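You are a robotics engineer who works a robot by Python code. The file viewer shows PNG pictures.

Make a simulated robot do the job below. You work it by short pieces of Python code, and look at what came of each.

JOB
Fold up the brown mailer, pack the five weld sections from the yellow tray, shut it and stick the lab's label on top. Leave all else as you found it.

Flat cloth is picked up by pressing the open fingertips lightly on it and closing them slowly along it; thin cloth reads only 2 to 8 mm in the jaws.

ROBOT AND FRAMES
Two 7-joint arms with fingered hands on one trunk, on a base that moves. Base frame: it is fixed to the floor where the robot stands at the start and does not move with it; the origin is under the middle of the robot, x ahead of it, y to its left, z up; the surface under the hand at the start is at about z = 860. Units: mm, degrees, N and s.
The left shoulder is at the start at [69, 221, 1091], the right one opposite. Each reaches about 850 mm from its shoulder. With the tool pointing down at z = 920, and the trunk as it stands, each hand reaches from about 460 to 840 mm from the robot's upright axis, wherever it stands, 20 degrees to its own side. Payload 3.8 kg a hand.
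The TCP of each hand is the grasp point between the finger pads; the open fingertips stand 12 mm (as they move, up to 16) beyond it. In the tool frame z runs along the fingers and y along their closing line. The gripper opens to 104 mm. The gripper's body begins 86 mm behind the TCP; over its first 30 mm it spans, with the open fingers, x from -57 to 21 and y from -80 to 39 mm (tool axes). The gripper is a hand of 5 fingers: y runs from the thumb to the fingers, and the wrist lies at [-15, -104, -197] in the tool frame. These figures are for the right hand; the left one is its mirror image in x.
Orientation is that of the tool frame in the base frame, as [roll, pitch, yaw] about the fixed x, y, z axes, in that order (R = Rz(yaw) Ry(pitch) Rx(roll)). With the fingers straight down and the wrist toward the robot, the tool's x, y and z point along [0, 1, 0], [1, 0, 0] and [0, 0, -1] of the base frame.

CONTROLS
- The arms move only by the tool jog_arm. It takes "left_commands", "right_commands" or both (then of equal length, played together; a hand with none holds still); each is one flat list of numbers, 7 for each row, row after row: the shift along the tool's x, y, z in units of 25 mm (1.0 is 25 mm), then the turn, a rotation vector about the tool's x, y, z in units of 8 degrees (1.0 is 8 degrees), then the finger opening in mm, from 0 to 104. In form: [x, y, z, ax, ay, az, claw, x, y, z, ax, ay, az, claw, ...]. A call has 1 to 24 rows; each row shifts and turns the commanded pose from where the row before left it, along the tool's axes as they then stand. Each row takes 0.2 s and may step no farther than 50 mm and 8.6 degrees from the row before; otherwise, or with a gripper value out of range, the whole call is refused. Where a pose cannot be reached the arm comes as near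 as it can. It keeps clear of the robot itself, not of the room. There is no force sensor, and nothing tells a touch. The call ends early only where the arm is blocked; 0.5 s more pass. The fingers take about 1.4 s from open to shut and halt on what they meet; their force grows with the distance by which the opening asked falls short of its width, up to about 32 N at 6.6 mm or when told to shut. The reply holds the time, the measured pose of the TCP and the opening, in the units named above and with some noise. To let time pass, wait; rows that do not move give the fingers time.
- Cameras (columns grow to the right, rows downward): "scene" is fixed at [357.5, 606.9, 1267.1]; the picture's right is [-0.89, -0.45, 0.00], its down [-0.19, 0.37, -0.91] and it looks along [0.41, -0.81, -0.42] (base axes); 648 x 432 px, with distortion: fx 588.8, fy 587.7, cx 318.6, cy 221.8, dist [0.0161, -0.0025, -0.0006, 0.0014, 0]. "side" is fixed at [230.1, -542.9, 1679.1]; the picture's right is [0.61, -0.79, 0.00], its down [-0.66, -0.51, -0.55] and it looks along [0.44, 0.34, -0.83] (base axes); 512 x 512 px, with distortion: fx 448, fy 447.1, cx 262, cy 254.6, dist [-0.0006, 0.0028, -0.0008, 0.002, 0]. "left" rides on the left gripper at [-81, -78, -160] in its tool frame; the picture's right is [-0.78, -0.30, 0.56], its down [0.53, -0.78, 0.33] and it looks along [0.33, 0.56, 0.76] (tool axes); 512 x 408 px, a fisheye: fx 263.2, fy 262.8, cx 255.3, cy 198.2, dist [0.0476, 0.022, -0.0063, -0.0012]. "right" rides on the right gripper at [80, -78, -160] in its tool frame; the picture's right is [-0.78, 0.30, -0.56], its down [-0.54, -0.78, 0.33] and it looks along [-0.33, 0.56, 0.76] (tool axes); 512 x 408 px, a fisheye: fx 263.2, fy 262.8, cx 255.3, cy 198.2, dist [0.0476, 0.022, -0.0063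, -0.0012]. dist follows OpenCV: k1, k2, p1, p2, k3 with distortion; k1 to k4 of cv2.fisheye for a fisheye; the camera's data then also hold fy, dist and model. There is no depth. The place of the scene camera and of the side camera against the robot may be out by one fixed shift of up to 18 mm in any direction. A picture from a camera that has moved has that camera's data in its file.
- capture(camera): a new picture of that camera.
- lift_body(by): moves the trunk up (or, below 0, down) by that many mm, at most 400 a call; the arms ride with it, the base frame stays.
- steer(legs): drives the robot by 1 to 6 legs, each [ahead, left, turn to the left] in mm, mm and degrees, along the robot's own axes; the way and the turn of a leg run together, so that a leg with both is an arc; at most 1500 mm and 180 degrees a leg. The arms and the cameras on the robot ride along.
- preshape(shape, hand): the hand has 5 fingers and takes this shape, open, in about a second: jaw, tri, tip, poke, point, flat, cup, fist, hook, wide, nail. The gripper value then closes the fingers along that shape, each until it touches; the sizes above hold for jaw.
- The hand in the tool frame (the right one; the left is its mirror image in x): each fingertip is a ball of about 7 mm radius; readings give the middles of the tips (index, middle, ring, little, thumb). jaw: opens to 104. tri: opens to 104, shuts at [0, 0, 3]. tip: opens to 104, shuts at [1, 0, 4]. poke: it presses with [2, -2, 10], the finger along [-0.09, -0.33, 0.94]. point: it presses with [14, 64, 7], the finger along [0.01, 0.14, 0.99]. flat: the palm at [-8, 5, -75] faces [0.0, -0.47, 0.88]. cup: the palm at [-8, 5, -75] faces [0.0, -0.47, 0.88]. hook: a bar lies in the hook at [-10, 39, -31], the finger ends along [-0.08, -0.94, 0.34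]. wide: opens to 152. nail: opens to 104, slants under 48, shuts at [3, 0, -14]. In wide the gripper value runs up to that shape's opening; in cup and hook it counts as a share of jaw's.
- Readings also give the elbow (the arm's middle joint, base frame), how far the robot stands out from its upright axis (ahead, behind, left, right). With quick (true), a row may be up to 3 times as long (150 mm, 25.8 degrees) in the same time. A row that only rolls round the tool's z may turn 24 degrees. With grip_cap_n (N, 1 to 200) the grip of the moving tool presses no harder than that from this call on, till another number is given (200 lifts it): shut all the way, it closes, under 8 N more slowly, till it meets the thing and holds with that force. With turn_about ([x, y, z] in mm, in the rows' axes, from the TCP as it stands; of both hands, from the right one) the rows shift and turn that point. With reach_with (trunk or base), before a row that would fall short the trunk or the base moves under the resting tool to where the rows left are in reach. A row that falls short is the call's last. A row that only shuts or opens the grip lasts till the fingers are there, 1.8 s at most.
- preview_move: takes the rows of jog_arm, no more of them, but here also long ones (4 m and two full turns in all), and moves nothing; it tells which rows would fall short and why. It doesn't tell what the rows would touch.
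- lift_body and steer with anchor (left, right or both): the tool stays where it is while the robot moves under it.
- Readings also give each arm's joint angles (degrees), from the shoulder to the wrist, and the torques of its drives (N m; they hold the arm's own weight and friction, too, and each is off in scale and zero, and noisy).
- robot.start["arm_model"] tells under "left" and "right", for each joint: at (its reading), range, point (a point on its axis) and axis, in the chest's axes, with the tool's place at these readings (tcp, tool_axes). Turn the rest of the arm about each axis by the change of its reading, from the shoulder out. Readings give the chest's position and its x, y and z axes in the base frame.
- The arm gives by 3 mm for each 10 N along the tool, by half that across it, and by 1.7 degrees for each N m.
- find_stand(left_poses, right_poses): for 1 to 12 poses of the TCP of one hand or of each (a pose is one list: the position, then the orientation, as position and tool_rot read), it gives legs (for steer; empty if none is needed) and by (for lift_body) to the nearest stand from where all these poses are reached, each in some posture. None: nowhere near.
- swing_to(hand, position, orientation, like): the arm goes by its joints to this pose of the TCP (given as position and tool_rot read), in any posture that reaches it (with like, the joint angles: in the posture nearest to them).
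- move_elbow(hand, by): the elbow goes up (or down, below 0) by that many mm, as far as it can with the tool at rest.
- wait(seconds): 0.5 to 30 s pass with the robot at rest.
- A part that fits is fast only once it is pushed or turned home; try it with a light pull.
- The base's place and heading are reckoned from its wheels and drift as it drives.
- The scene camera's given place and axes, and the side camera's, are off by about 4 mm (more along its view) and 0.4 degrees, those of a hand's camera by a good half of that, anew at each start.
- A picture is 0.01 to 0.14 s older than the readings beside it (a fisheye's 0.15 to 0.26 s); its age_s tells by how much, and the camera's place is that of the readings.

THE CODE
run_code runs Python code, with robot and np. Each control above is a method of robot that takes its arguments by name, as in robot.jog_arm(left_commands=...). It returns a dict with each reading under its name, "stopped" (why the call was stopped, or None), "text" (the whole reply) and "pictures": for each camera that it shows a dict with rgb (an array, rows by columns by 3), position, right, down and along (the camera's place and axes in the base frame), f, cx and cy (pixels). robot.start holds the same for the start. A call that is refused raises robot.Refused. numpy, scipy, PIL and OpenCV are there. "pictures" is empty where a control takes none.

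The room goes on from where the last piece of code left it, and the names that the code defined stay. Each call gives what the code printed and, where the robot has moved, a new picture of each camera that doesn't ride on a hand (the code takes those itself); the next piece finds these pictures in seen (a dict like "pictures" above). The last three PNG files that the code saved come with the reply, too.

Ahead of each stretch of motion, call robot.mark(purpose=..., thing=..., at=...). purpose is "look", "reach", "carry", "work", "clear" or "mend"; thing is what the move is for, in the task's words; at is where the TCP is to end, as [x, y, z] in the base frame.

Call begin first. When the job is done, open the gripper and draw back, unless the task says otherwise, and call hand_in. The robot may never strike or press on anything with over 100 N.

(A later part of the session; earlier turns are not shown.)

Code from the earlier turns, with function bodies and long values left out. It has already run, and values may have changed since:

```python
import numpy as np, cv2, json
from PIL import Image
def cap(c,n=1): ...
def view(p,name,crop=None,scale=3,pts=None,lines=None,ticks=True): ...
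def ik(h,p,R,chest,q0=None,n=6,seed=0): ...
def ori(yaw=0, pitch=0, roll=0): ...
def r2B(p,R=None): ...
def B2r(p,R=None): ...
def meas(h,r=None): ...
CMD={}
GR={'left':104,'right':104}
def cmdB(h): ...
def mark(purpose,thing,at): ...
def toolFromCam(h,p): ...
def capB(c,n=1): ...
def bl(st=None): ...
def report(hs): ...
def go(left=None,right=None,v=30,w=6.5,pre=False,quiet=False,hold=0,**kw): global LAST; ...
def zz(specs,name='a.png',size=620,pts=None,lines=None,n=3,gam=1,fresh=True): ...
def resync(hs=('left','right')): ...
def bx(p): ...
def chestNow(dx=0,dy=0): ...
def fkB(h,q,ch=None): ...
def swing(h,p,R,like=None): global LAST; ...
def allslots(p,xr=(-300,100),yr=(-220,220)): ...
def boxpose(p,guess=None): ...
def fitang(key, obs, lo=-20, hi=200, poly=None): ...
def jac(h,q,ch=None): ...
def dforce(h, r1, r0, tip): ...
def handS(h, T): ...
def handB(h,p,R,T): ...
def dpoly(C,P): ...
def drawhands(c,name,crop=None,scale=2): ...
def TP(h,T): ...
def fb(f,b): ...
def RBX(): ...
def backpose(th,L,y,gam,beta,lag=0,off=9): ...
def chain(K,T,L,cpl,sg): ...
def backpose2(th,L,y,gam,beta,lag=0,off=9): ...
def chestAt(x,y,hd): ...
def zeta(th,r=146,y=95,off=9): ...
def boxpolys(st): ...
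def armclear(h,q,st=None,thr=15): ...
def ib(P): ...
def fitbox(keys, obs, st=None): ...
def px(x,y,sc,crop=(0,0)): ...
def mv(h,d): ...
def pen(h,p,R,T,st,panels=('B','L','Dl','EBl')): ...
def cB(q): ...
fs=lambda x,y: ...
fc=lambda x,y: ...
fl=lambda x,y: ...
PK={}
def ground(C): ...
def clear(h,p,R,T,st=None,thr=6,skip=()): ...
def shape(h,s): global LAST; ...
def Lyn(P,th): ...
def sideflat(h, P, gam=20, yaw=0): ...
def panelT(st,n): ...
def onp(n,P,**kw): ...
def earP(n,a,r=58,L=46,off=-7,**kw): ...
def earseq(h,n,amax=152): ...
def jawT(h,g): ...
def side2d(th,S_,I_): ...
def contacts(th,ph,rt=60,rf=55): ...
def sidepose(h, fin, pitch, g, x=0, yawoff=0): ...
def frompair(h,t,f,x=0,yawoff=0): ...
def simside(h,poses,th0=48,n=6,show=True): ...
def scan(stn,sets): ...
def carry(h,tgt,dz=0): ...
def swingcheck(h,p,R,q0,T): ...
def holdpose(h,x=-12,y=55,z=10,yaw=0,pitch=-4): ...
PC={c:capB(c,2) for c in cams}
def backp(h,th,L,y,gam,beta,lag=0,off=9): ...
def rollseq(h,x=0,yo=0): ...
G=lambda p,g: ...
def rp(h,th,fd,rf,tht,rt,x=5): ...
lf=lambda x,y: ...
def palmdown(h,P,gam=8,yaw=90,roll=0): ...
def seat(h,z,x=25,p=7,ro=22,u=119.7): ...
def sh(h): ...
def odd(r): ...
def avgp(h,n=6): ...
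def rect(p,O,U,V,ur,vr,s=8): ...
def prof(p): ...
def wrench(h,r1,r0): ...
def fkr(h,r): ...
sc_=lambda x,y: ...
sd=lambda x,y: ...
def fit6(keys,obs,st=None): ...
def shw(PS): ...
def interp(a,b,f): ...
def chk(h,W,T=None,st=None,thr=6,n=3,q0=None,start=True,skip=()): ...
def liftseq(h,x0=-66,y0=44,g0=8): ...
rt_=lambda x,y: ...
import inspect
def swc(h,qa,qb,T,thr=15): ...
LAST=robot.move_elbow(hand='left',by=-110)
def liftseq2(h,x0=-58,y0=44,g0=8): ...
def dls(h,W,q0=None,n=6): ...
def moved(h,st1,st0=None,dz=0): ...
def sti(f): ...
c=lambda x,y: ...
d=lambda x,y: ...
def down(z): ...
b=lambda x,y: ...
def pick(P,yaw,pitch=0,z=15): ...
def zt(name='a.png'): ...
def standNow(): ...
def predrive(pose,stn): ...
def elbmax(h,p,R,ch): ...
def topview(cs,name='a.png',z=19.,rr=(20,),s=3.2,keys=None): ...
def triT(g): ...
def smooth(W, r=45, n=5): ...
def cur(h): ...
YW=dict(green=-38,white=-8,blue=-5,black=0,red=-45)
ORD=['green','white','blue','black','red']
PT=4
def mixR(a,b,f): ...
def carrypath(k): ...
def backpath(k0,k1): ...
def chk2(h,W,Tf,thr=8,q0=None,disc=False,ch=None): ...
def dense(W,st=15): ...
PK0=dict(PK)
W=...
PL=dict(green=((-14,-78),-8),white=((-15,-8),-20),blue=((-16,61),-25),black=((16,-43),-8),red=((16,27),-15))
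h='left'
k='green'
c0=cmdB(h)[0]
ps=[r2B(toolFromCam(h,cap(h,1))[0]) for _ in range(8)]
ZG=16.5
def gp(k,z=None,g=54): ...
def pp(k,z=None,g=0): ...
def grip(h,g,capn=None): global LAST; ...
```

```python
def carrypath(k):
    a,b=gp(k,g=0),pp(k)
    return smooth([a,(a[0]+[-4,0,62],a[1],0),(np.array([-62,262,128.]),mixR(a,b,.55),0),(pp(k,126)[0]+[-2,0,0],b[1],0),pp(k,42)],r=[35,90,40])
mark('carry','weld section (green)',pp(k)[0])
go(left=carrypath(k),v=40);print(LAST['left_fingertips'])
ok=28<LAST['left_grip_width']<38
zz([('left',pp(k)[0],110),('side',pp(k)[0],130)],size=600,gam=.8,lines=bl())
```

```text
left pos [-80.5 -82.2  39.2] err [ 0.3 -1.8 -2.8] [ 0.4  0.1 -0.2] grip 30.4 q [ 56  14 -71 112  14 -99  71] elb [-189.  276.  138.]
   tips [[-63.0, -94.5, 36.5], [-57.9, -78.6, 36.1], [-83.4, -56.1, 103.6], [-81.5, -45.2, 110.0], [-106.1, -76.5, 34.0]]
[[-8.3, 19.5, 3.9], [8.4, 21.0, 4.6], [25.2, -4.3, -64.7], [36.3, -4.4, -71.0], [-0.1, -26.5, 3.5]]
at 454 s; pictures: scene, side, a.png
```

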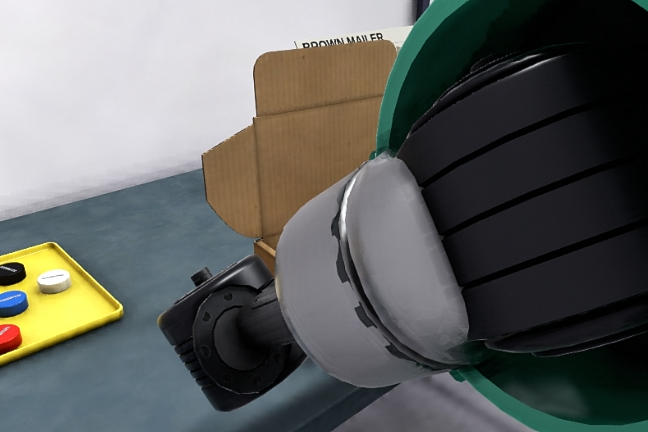

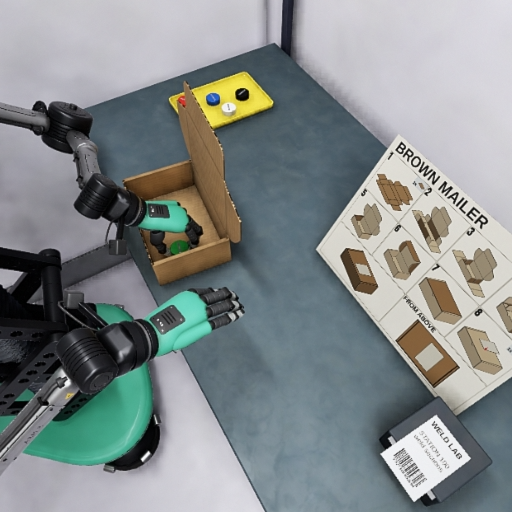

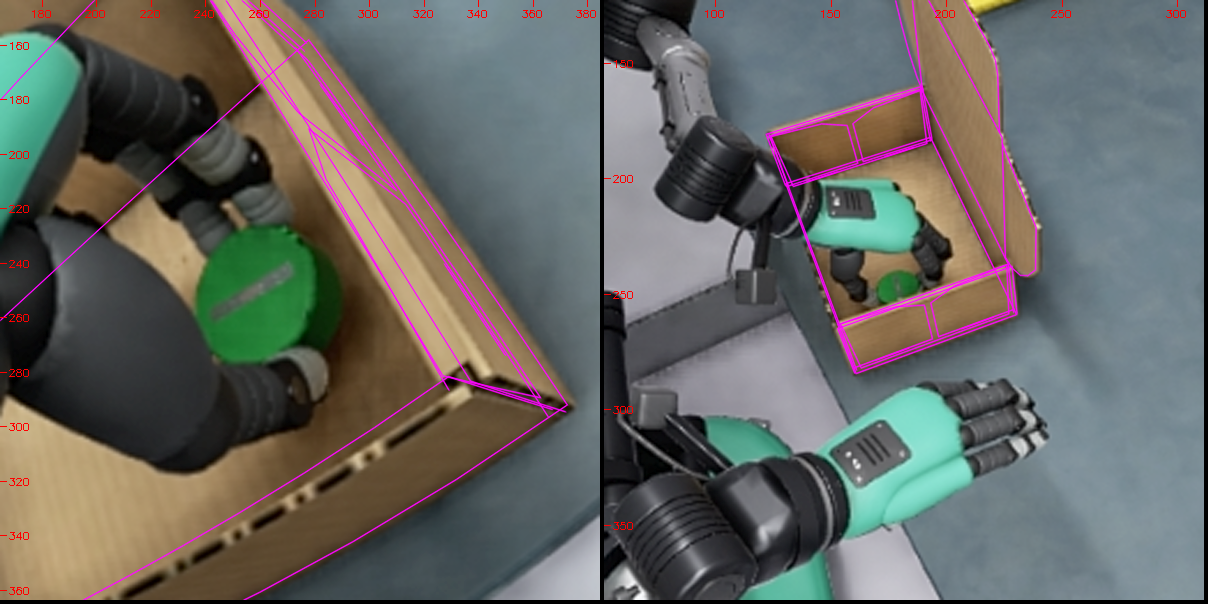

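```python
def backpath(k0,k1):
    a,b=pp(k0,g=50),gp(k1)
    return smooth([a,(pp(k0,120)[0]+[-2,0,0],a[1],50),(np.array([-62,262,122.]),mixR(a,b,.45),55),gp(k1,74,55),gp(k1,36,55)],r=[30,90,30])
def gsteps(W,g0,g1,i):
    return [(w[0],w[1],g0 if j<i else g1) for j,w in enumerate(W)]
def place_and_next(k0,k1):
    mark('carry','weld section (%s)'%k0,pp(k0)[0])
    go(left=[pp(k0)],v=11,quiet=True);print('place',ib(meas(h)[0]).round(1))
    grip(h,50)
    mark('reach','weld section (%s)'%k1,gp(k1)[0])
    W=[(w[0],w[1],50) for w in backpath(k0,k1)]
    W=[(w[0],w[1],50 if j<5 else 56) for j,w in enumerate(W)]
    go(left=W,v=42)
    PC['left']=capB('left',2)
place_and_next('green','white');PK.pop('green');topview(('left',),'a.png')
```

```text
place [-15.9 -78.1  16.1]
grip 53.0 None [[-9.0, 32.5, 4.4], [9.5, 32.2, 4.7], [25.5, -6.2, -56.1], [35.7, -8.7, -61.7], [0.5, -37.5, 3.3]]
left pos [-67.2 161.5 120.3] err [-286.6 -145.    84.3] [-0.1  0.  -3.4] grip 55.5 q [ 40  63 -36 144  41 -90  60] elb [-275.  497.  210.]
   tips [[-34.9, 145.9, 118.1], [-30.9, 162.9, 118.3], [-73.3, 188.4, 174.8], [-73.1, 200.6, 181.0], [-102.7, 168.0, 114.7]]
at 459 s; pictures: scene, side, a.png
```

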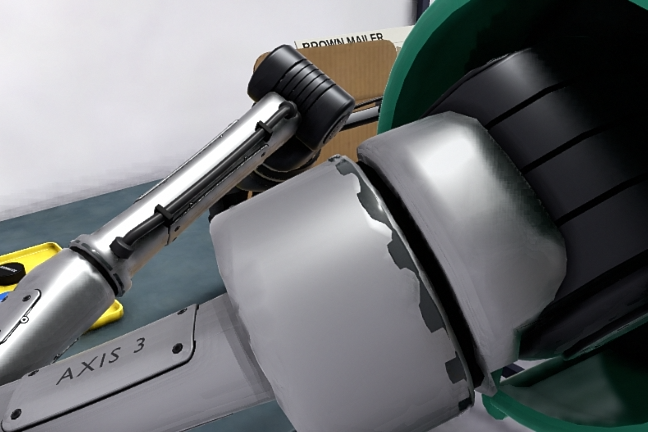

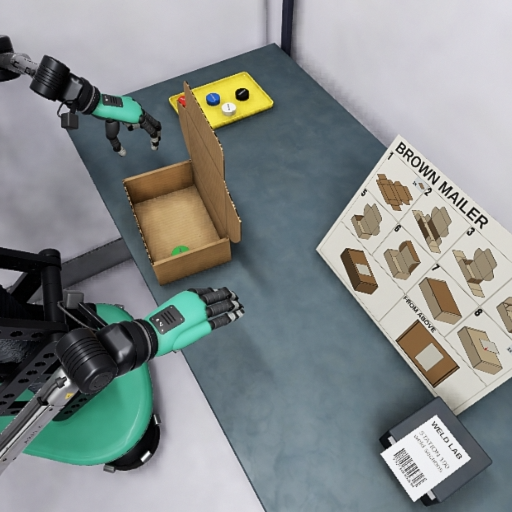

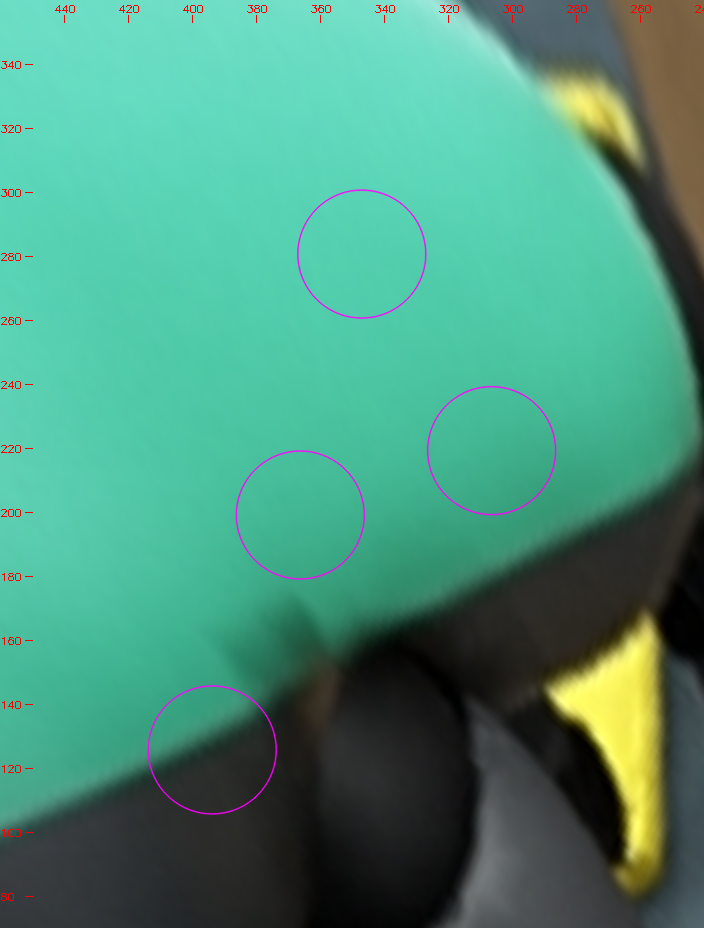

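```python
print(LAST['text'][:700])
resync((h,));GR[h]=56;print(cmdB(h)[0])
print(fkB(h,np.array(LAST['left_joint angles']))[2].round())
def q4s(W,q0=None):
    q=np.array(LAST[h+'_joint angles'] if q0 is None else q0,float);ch=chestNow();o=[]
    for w in W:
        e,q_=ik(h,w[0],w[1],ch,np.array([40,45,-25,110,55,-75,20.]),n=1);o.append(int(q_[3]) if e<.5 else 999)
    return o
VIA=lambda z,g:(np.array([-38,266,z]),ori(-28,-2),g)
def carrypath(k):
    a,b=gp(k,g=0),pp(k);top=pp(k,126)
    return smooth([a,(a[0]+[-4,0,62],a[1],0),VIA(128,0),(top[0]+[4,0,0],RBX()@ori(PL[k][1]-8,0),0),pp(k,42)],r=[35,60,40])
def backpath(k0,k1):
    a=pp(k0,g=50);top=pp(k0,120)
    W=smooth([a,(top[0]+[4,0,0],RBX()@ori(PL[k0][1]-8,0),50),VIA(122,50),gp(k1,74),gp(k1,36)],r=[30,60,30])
    return [(w[0],w[1],50 if j<5 else 56) for j,w in enumerate(W)]
PK.clear()
for i,k in enumerate(ORD[1:],1):
    W=dense(carrypath(k),25);print(k,max(q4s(W)));chk2(h,W,lambda g:triT(max(g,39)),thr=14,disc=True)
    if i<4: W=dense(backpath(k,ORD[i+1]),25);print('  back',max(q4s(W)));chk2(h,W[:-2],triT,thr=14)
W=smooth([cur(h),VIA(122,56),gp('white',74,56),gp('white',36,56)],r=[50,30]);print(q4s(W));chk2(h,dense(W),triT,thr=14)
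PK.update({k:PK0[k] for k in ORD[1:]})
```

```text
t: 458.6
left_position: [667.6, 153.4, 980.3]
left_tool_rot: [176.0, 0.1, 56.0]
left_grip_width: 55.5
left_shape: tri
left_fingertips: [[-8.9, 34.5, 4.6], [8.5, 35.1, 4.4], [25.1, -7.4, -55.2], [37.1, -9.2, -61.6], [-0.6, -36.4, 3.1]]
left_joint angles: [40.3, 62.6, -35.8, 143.9, 40.8, -89.5, 60.1]
left_joint torques: [8.24, 4.96, 6.01, 1.87, -0.59, 0.25, 0.13]
left_elbow: [604.5, 543.1, 1069.8]
left hand out of reach, approached as far as the arm can: row 9 (row 9: joint 4 at its end (1 is at the shoulder); short by 11.0 mm and 0.0 degrees)
right_position: [438.9, -259.7, 1005.6]
right_tool_rot: [159.8, -0.2, 79.3]
right_grip_width: 102.0
right_shape: jaw
right_fingertips: [[5.7, 58.3, 3.0]
[-67.72782725 161.26142122 120.35200916]
Traceback (most recent call last):
  File "code196", line 3, in <module>
    print(fkB(h,np.array(LAST['left_joint angles']))[2].round())
          ^^^^^^^^^^^^^^^^^^^^^^^^^^^^^^^^^^^^^^^^^^^^^^^^^^^
AttributeError: 'list' object has no attribute 'round'. Did you mean: 'count'?
at 459 s; pictures: none, as the robot has not moved
```

```python
src=inspect.getsource(go).replace("if LAST['stopped']:","if LAST['stopped'] or 'out of reach' in LAST['text']:").replace("LAST['text'][:400]","[l for l in LAST['text'].split(chr(10)) if 'reach' in l or 'block' in l]").replace("CMD[h]=(np.array(LAST[h+'_position']),RM(LAST[h+'_tool_rot']))","resync((h,))")
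exec(src,globals())
def q4s(W,q0=None):
    ch=chestNow();o=[]
    for w in W:
        e,q_=ik(h,w[0],w[1],ch,np.array([40,45,-25,110,55,-75,20.]),n=1);o.append(int(q_[3]) if e<.5 else 999)
    return o
VIA=lambda z,g:(np.array([-30,266,z]),ori(-28,-2),g)
def carrypath(k):
    a,b=gp(k,g=0),pp(k);top=pp(k,126)
    return smooth([a,(a[0]+[-4,0,62],a[1],0),VIA(128,0),(top[0]+[4,0,0],RBX()@ori(PL[k][1]-8,0),0),pp(k,42)],r=[35,60,40])
def backpath(k0,k1):
    a=pp(k0,g=50);top=pp(k0,120)
    W=smooth([a,(top[0]+[4,0,0],RBX()@ori(PL[k0][1]-8,0),50),VIA(122,50),gp(k1,74),gp(k1,36)],r=[30,60,30])
    return [(w[0],w[1],50 if j<5 else 56) for j,w in enumerate(W)]
PK.clear()
for i,k in enumerate(ORD[1:],1):
    W=dense(carrypath(k),25);print(k,max(q4s(W)));chk2(h,W,lambda g:triT(max(g,39)),thr=14,disc=True)
    if i<4: W=dense(backpath(k,ORD[i+1]),25);print('  back',max(q4s(W)));chk2(h,W[:-2],triT,thr=14)
W=smooth([cur(h),VIA(122,56),gp('white',74,56),gp('white',36,56)],r=[50,30]);print(q4s(W));chk2(h,dense(W),triT,thr=14)
PK.update({k:PK0[k] for k in ORD[1:]})
```

```text
white 133
e0 elbow y 546 [60, 35, -73, 125, 26, -85, 66] {'thumb1/F': (12.0, 26), 'thumb2/F': (13.0, 26)}
  back 133
e0 elbow y 542 [47, 50, -25, 77, 48, -63, 11] {}
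blue 134
e0 elbow y 548 [45, 48, -57, 133, 29, -78, 51] {'little2/Il': (6.0, 23), 'little3/Il': (6.0, 23), 'little1/Il': (10.0, 23), 'thumb1/F': (12.0, 23), 'little2/Ol': (12.0, 23), 'little3/Ol': (12.0, 23), 'thumb2/F': (13.0, 23), 'little2/EFl': (13.0, 23), 'little3/EFl': (14.0, 23)}
  back 134
e0 elbow y 541 [67, 33, -32, 45, 40, -57, 7] {}
black 132
e0 elbow y 546 [73, 25, -84, 113, 29, -90, 82] {'middle1/Dl': (9.0, 20), 'middle2/Dl': (10.0, 20), 'middle1/L': (5.0, 25), 'middle2/L': (6.0, 25), 'middle3/L': (9.0, 28), 'middle2/B': (8.0, 30), 'middle3/B': (11.0, 30), 'middle1/B': (7.0, 30)}
  back 132
e0 elbow y 526 [36, 54, -8, 76, 79, -74, -42] {'middle1/L': (2.0, 0), 'middle2/L': (3.0, 0), 'middle3/L': (5.0, 0), 'index1/L': (12.0, 0), 'middle2/B': (12.0, 0), 'index2/L': (13.0, 0), 'middle3/B': (13.0, 0), 'index3/L': (13.0, 0), 'middle1/Dl': (6.0, 9), 'middle2/Dl': (7.0, 9), 'middle3/Dl': (9.0, 9)}
red 131
e0 elbow y 527 [44, 33, -55, 124, 19, -88, 54] {'middle1/Dl': (8.0, 15), 'middle2/Dl': (9.0, 15), 'middle1/L': (5.0, 19), 'middle2/L': (6.0, 19), 'middle3/L': (10.0, 19), 'middle2/B': (7.0, 22), 'middle3/B': (11.0, 22), 'middle1/B': (6.0, 22)}
[137, 134, 129, 125, 120, 81, 77, 74, 72, 71, 71]
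e0 elbow y 544 [52, 41, -30, 71, 43, -61, 11] {'thumb3/table': (8.0, 20), 'middle3/table': (9.0, 20), 'index3/table': (10.0, 20)}
at 459 s; pictures: none, as the robot has not moved
```

```python
PL['black']=((15,-43),-12);PL['red']=((15,27),-18)
def TOP(k,z,g): return (bx((min(PL[k][0][0]+4,-6),PL[k][0][1],z)),RBX()@ori(PL[k][1]-8,1),g)
def carrypath(k):
    a=gp(k,g=0);return smooth([a,(a[0]+[-4,0,62],a[1],0),VIA(128,0),TOP(k,126,0),pp(k,40)],r=[35,60,40])
def backpath(k0,k1):
    a=pp(k0,g=50)
    W=smooth([a,pp(k0,42,50),TOP(k0,120,50),VIA(122,50),gp(k1,74),gp(k1,36)],r=[10,30,60,30])
    return [(w[0],w[1],50 if j<10 else 56) for j,w in enumerate(W)]
k='white';mark('reach','weld section (white)',gp(k)[0])
ok=go(left=[(w[0],w[1],56) for w in W],v=42)
PC['left']=capB('left',2);topview(('left',),'a.png')
```

```text
left pos [218.7 306.3  36.8] err [-0.6 -0.2  0.8] [0.1 0.2 0.2] grip 55.5 q [ 55  44 -36  71  46 -60  14] elb [-207.  426.  191.]
   tips [[251.9, 292.8, 34.5], [254.9, 310.0, 34.8], [211.2, 332.6, 91.4], [210.6, 344.8, 97.7], [182.9, 310.6, 31.3]]
at 461 s; pictures: scene, side, a.png
```

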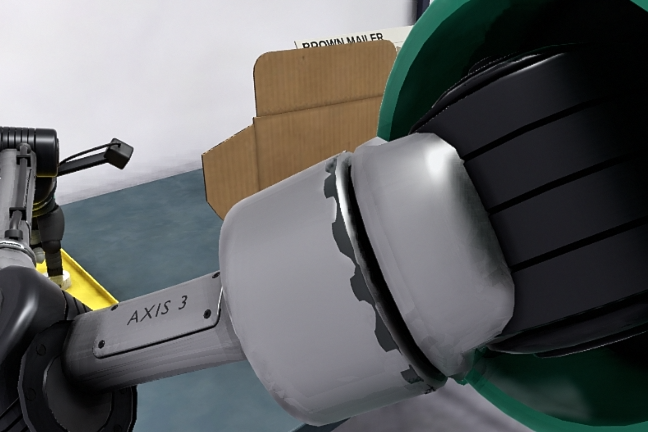

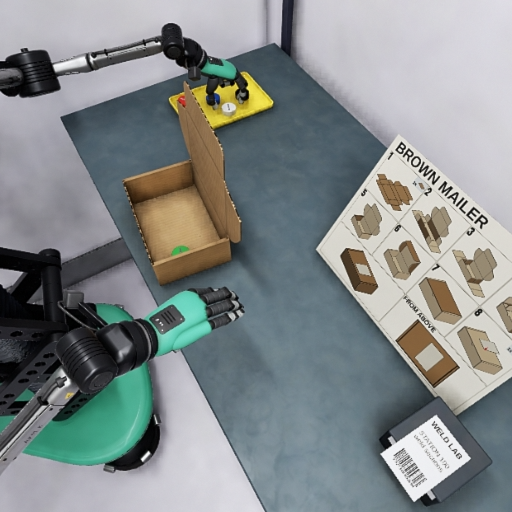

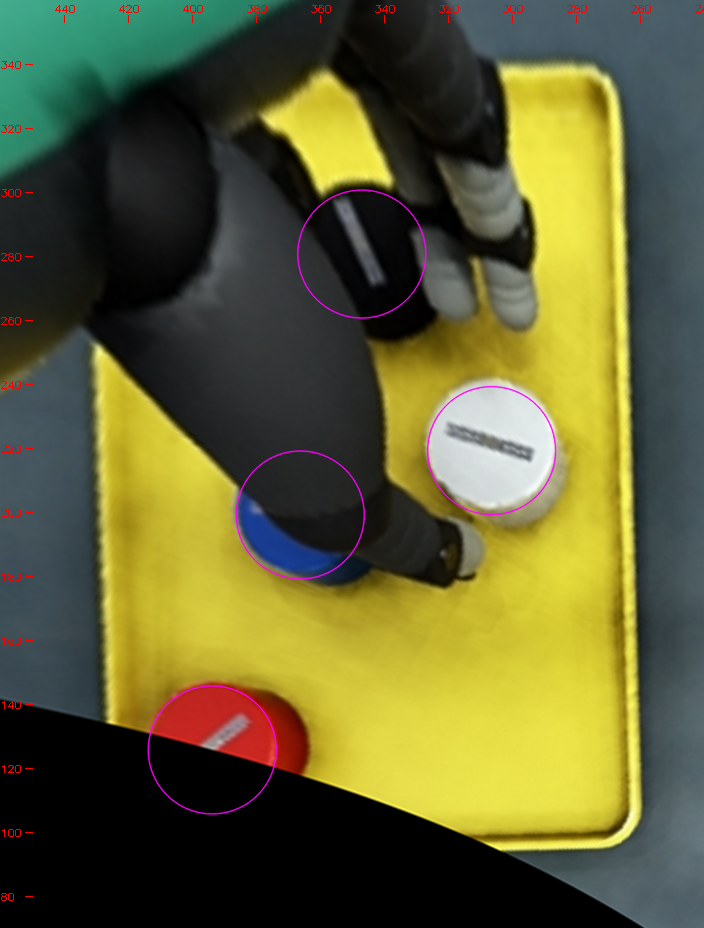

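```python
PK0['white']=PK0['white']+[2,.5,0];PK0['black']=PK0['black']+[2.5,0,0];PK0['blue']=PK0['blue']+[1.5,0,0];PK0['red']=PK0['red']+[.5,0,0]
def cycle(k,k1):
    if not go(left=[gp(k,None,GR[h])],v=10,quiet=True): return
    print('at',meas(h)[0].round(1));grip(h,0,15)
    if not 27<LAST['left_grip_width']<39: print('bad grip');return
    mark('carry','weld section (%s)'%k,pp(k)[0])
    if not go(left=carrypath(k),v=42,quiet=True): return
    print('over',ib(meas(h)[0]).round(1),LAST['left_grip_width'],LAST['left_joint angles'])
    if not 27<LAST['left_grip_width']<39: print('lost');return
    if not go(left=[pp(k)],v=11,quiet=True): return
    print('place',ib(meas(h)[0]).round(1));grip(h,50);PK.pop(k)
    if k1 is None: return
    mark('reach','weld section (%s)'%k1,gp(k1)[0])
    go(left=backpath(k,k1),v=42)
    PC['left']=capB('left',2);topview(('left',),'a.png')
cycle('white','blue')
```

```text
at [219.9 306.9  17.3]
grip 31.3 None [[-9.4, 20.2, 3.7], [8.9, 20.8, 3.7], [25.0, -7.1, -57.8], [36.4, -7.1, -63.6], [-0.1, -27.1, 3.1]]
over [-13.6  -8.7  38.5] 30.4 [47.8, 31.0, -62.5, 124.6, 19.2, -88.5, 56.8]
place [-13.4  -8.7  16.8]
grip 52.7 None [[-8.5, 31.9, 4.0], [9.4, 31.9, 4.1], [25.2, -5.8, -58.2], [36.1, -8.5, -63.8], [-0.3, -37.1, 3.1]]
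left pos [200.1 366.   36.7] err [-0.6 -0.3  0.7] [0.2 0.4 0.3] grip 56.9 q [ 50  52 -34  75  50 -58  14] elb [-236.  459.  197.]
   tips [[235.2, 354.1, 34.8], [235.5, 371.8, 35.7], [192.1, 392.0, 92.5], [191.1, 402.0, 99.1], [164.8, 369.3, 30.4]]
at 474 s; pictures: scene, side, a.png
```

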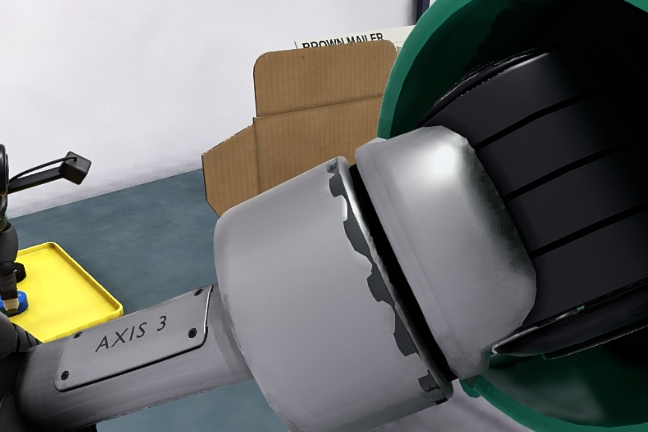

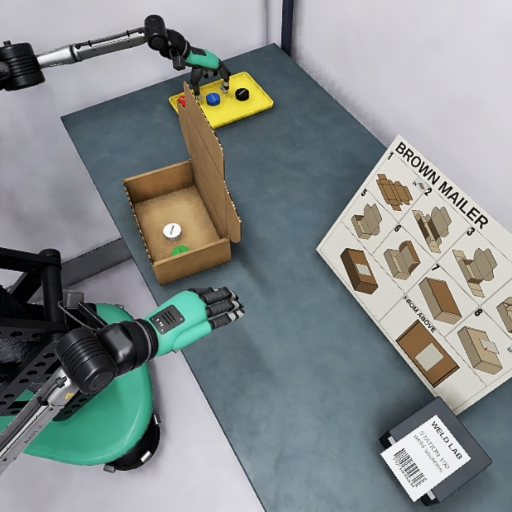

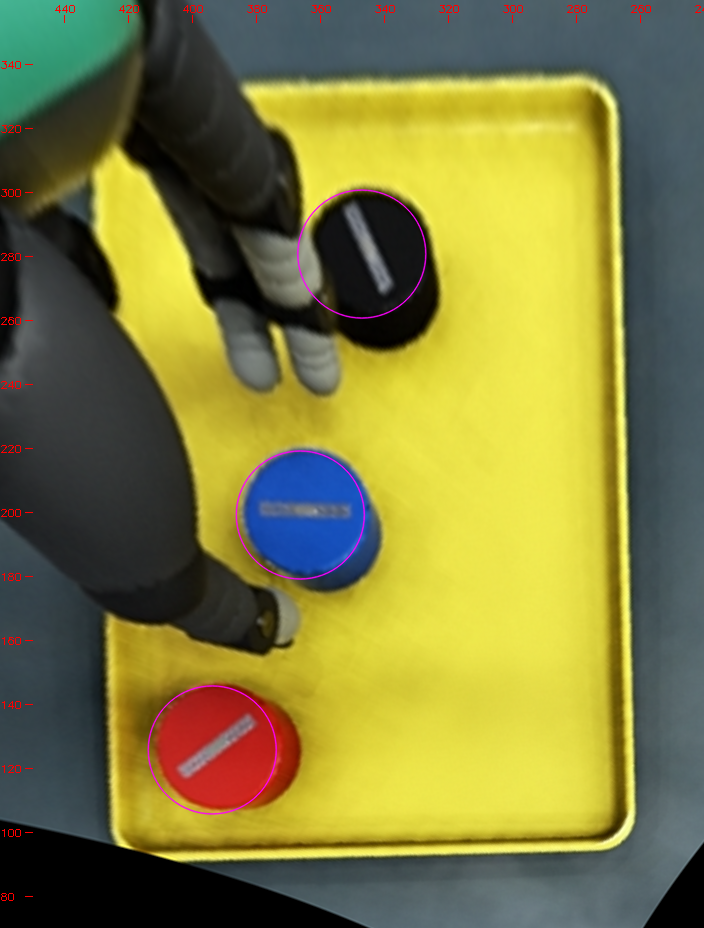

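```python
PK0['blue']=np.array([200.7,365.3,19.1]);PK0['black']=np.array([282.5,346,19.1]);PK0['red']=np.array([126.8,393,19.1])
cycle('blue','black')
```

```text
at [201.  365.8  17.7]
grip 32.0 None [[-9.2, 21.2, 4.1], [8.9, 21.4, 2.7], [25.0, -7.0, -59.7], [35.9, -6.9, -66.0], [-0.3, -26.3, 2.2]]
over [-14.3  60.5  39.4] 30.7 [40.2, 45.5, -52.2, 132.5, 27.2, -79.9, 47.4]
place [-15.2  61.2  17.6]
grip 53.3 None [[-9.2, 31.9, 4.2], [9.6, 31.8, 3.7], [24.6, -8.0, -58.5], [35.4, -8.2, -62.9], [-0.4, -37.1, 3.9]]
left pos [278.9 344.   37. ] err [-3.6 -2.   1. ] [0.5 0.2 0. ] grip 55.0 q [ 67  33 -36  43  42 -54   8] elb [-168.  374.  220.]
   tips [[313.8, 335.2, 35.0], [314.0, 353.3, 35.4], [268.2, 368.9, 93.1], [266.8, 379.8, 98.3], [244.3, 343.7, 32.0]]
at 487 s; pictures: scene, side, a.png
```

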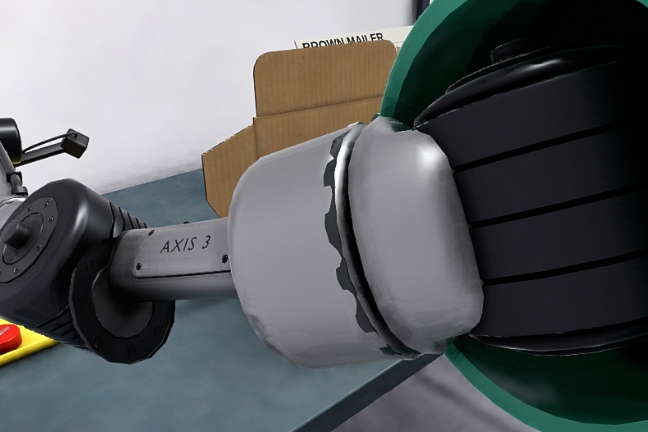

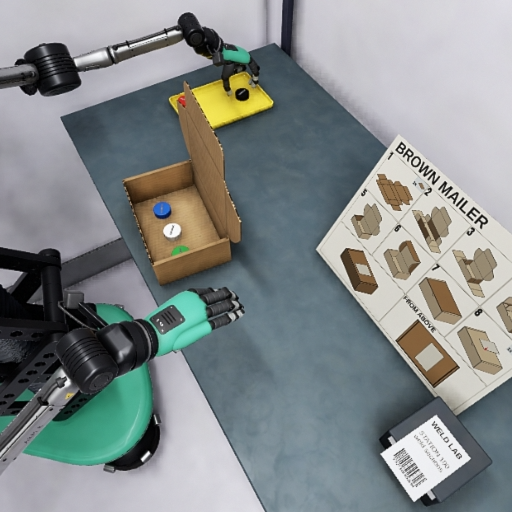

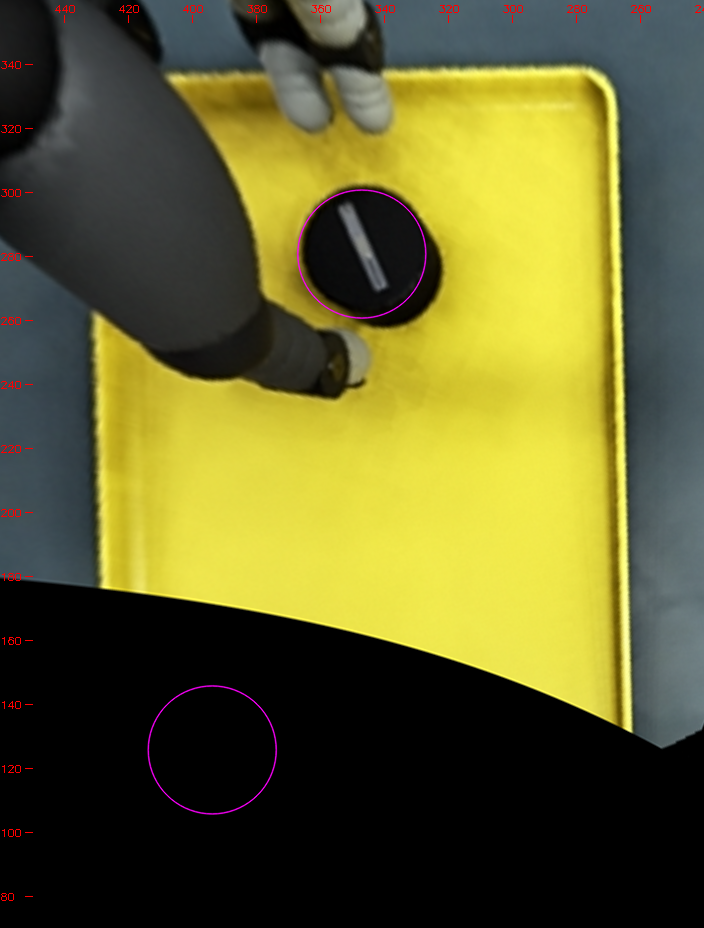

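```python
PC['side']=capB('side',3)
def boxtop(c='side',name='a.png',z=19.,circ=()):
    s=3.5;im,u,v=rect(PC[c],bx((0,0,z)),RBX()@[0,-1,0],RBX()@[1,0,0],(-130,130),(-90,90),s);im=np.ascontiguousarray(np.clip(im,0,255).astype(np.uint8))
    for x,y,r in circ: cv2.circle(im,(int((-y+130)*s*16),int((90-x)*s*16)),int(r*s*16),(255,0,255),1,cv2.LINE_AA,4)
    Image.fromarray(im).save(name)
PL['black']=((15,-43),0);PL['red']=((15,27),0)
boxtop(circ=[(PL[k][0][0]-2.5,PL[k][0][1],19.5) for k in ORD]+[(-22,-43,8),(-22,27,8)])
for k in('black','red'): p,R,_=pp(k);print(clear('left',p,R,triT(49),None,10))
PKs=dict(PK);PK.clear()
for W in(dense(carrypath('black'),25),dense(backpath('black','red'),25)[:-2],dense(carrypath('red'),25)): print(max(q4s(W)));chk2(h,W,lambda g:triT(max(g,39)),thr=10)
PK.update(PKs)
```

```text
thumb3/base:1 middle3/base:2 index3/base:3 thumb3/table:4 middle3/table:5 index3/table:6 middle1/B:7 middle2/B:8 middle3/B:9
thumb3/base:1 middle3/base:2 index3/base:3 thumb3/table:4 middle3/table:5 index3/table:6 middle1/B:7 middle2/B:8 middle3/B:9
134
e0 elbow y 544 [72, 22, -84, 112, 27, -96, 89] {'middle1/L': (8.0, 30), 'middle1/B': (8.0, 30), 'middle2/L': (9.0, 30), 'middle2/B': (9.0, 30)}
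134
e0 elbow y 537 [37, 56, -12, 75, 82, -72, -42] {'middle1/B': (6.0, 0), 'middle2/B': (7.0, 0), 'middle1/L': (6.0, 1), 'middle2/L': (7.0, 1), 'middle3/B': (9.0, 0)}
135
e0 elbow y 550 [68, 36, -80, 122, 26, -93, 85] {'middle1/L': (8.0, 22), 'middle1/B': (8.0, 22), 'middle2/L': (9.0, 22), 'middle2/B': (9.0, 22)}
at 487 s; pictures: a.png
```

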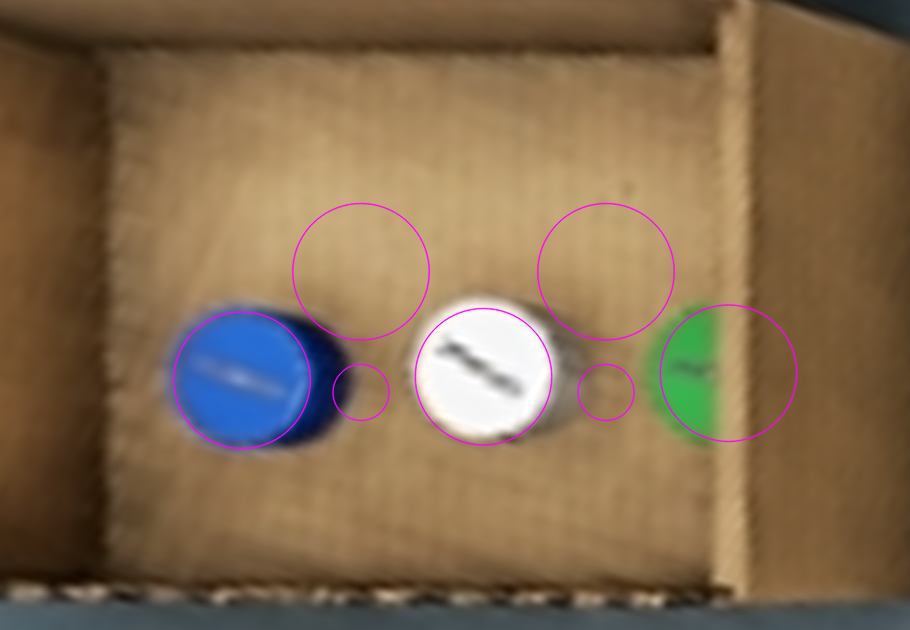

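```python
PL['black']=((16,-41.5),0);PL['red']=((16,27.5),0);PK0['black']=np.array([283.5,346.5,19.1]);PK0['red']=np.array([127.5,392.8,19.1])
_bp0=backpath
def backpath(k0,k1):
    W=_bp0(k0,k1)
    return [(w[0],w[1],min(w[2],50 if k1=='red' else 56)) for w in W]
cycle('black','red');print(LAST['left_fingertips'])
```

```text
at [280.7 346.6  18.4]
grip 31.5 None [[-9.0, 20.9, 4.8], [8.5, 19.8, 4.0], [24.5, -6.3, -60.8], [35.9, -8.2, -66.8], [-0.2, -27.5, 3.0]]
over [ 18.5 -42.5  36.6] 29.7 [55.1, 17.6, -68.1, 110.5, 13.0, -100.7, 74.0]
place [ 18.  -40.6  17.4]
grip 53.0 None [[-9.8, 31.7, 4.8], [8.9, 34.1, 4.5], [24.8, -5.9, -58.0], [36.4, -8.3, -63.3], [0.2, -37.3, 3.5]]
left pos [127.3 393.1  35.9] err [-0.2  0.3 -0.1] [0.5 0.5 0.2] grip 51.4 q [ 41  62 -26  74  91 -63 -43] elb [-274.  497.  214.]
   tips [[143.0, 363.7, 32.9], [157.9, 375.3, 33.4], [138.5, 417.9, 90.6], [144.0, 427.1, 96.8], [104.2, 416.9, 29.7]]
[[-9.8, 31.7, 4.8], [8.9, 34.1, 4.5], [25.5, -6.3, -55.2], [35.9, -8.5, -61.5], [0.6, -33.4, 4.3]]
at 501 s; pictures: scene, side, a.png
```

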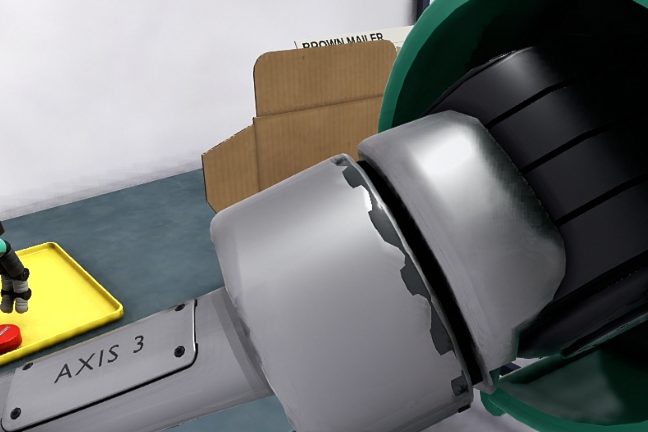

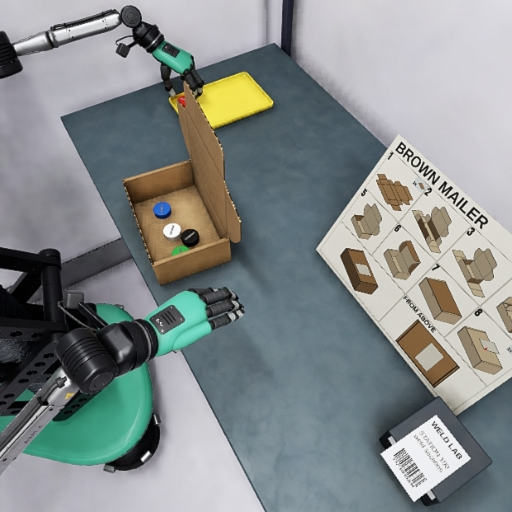

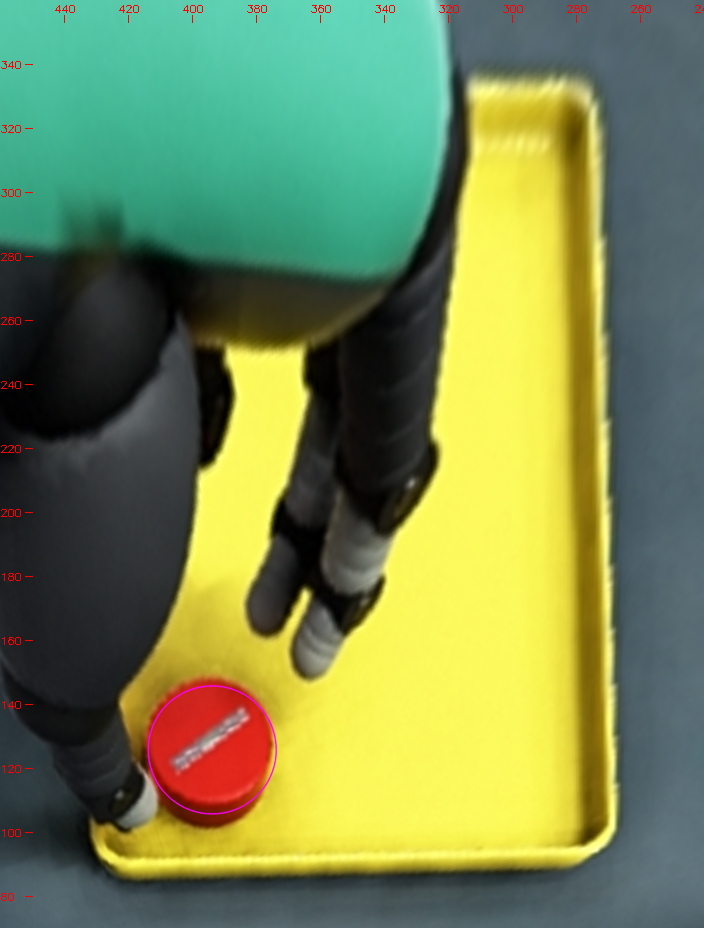

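```python
PK0['red']=np.array([129,393.5,19.1])
cycle('red',None);report([h])
zz([('left',bx((0,0,15)),130),('side',bx((0,0,30)),150)],size=640,gam=.8)
```

```text
at [127.2 394.7  18.1]
grip 30.6 None [[-8.8, 20.8, 4.2], [8.4, 20.1, 3.6], [24.9, -8.1, -61.5], [35.6, -8.3, -67.2], [0.5, -27.4, 3.3]]
over [17.1 26.9 39.6] 30.6 [50.6, 29.6, -62.6, 120.8, 15.2, -99.3, 70.6]
place [17.9 28.3 16.6]
grip 52.9 None [[-9.4, 32.2, 4.2], [8.6, 32.5, 4.0], [25.6, -6.3, -56.2], [37.2, -8.0, -62.2], [-0.1, -37.8, 3.1]]
left pos [-40.6  23.3  16.6] err [ 2.2  0.8 -0.6] [0.6 0.4 0.1] grip 52.9 q [ 48  30 -64 120  13 -96  71] elb [-214.  360.  135.]
   tips [[-9.0, 11.5, 14.3], [-7.3, 29.5, 14.7], [-48.5, 49.0, 72.6], [-49.7, 60.6, 78.6], [-78.0, 26.0, 11.1]]
at 509 s; pictures: scene, side, a.png
```

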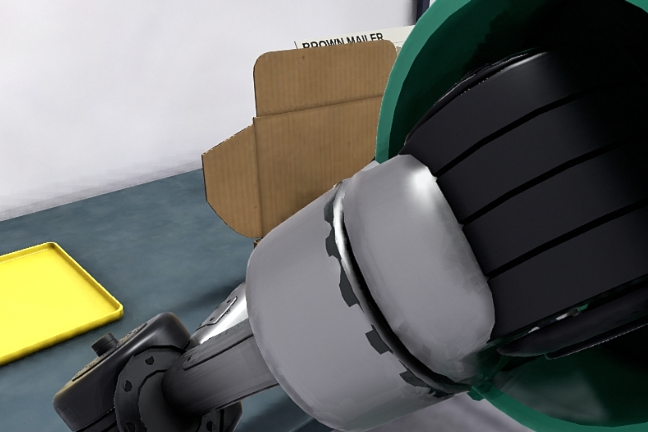

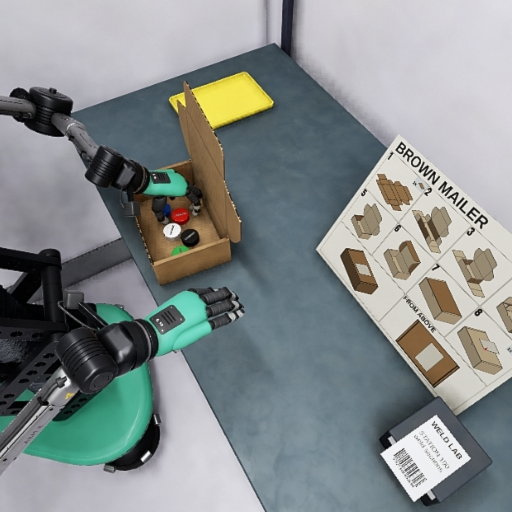

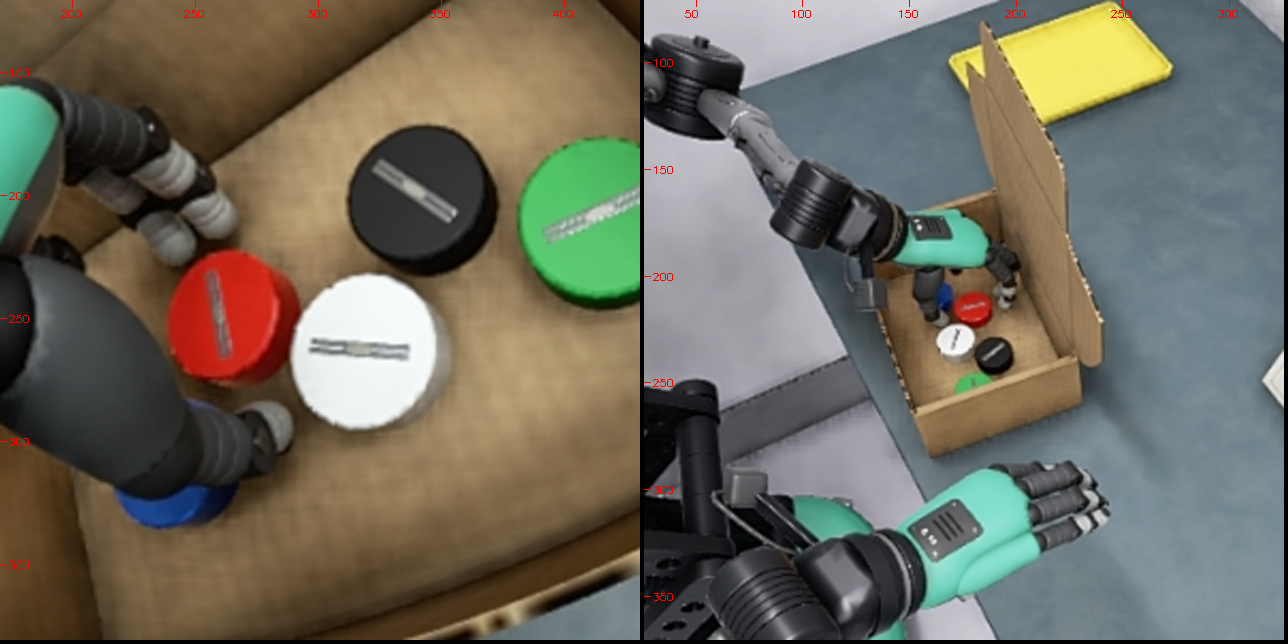

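```python
PC['side']=capB('side',8);PC['scene']=capB('scene',4);PC['right']=capB('right',4)
im=np.asarray(PC['side']['rgb']).astype(np.uint8)
src_=np.float32([[398,136],[512+55,136+160],[512-5,470],[317,249]])
M=cv2.getRotationMatrix2D((430,290),44,4.2);M[:,2]+=np.array([600,500])-[430,290]
Image.fromarray(cv2.warpAffine(im,M,(1300,1000),flags=cv2.INTER_CUBIC)).save('a.png')
view(G(PC['right'],.8),'b.png',(0,0,400,260),3,lines=bl())
```

```text
at 509 s; pictures: a.png, b.png
```

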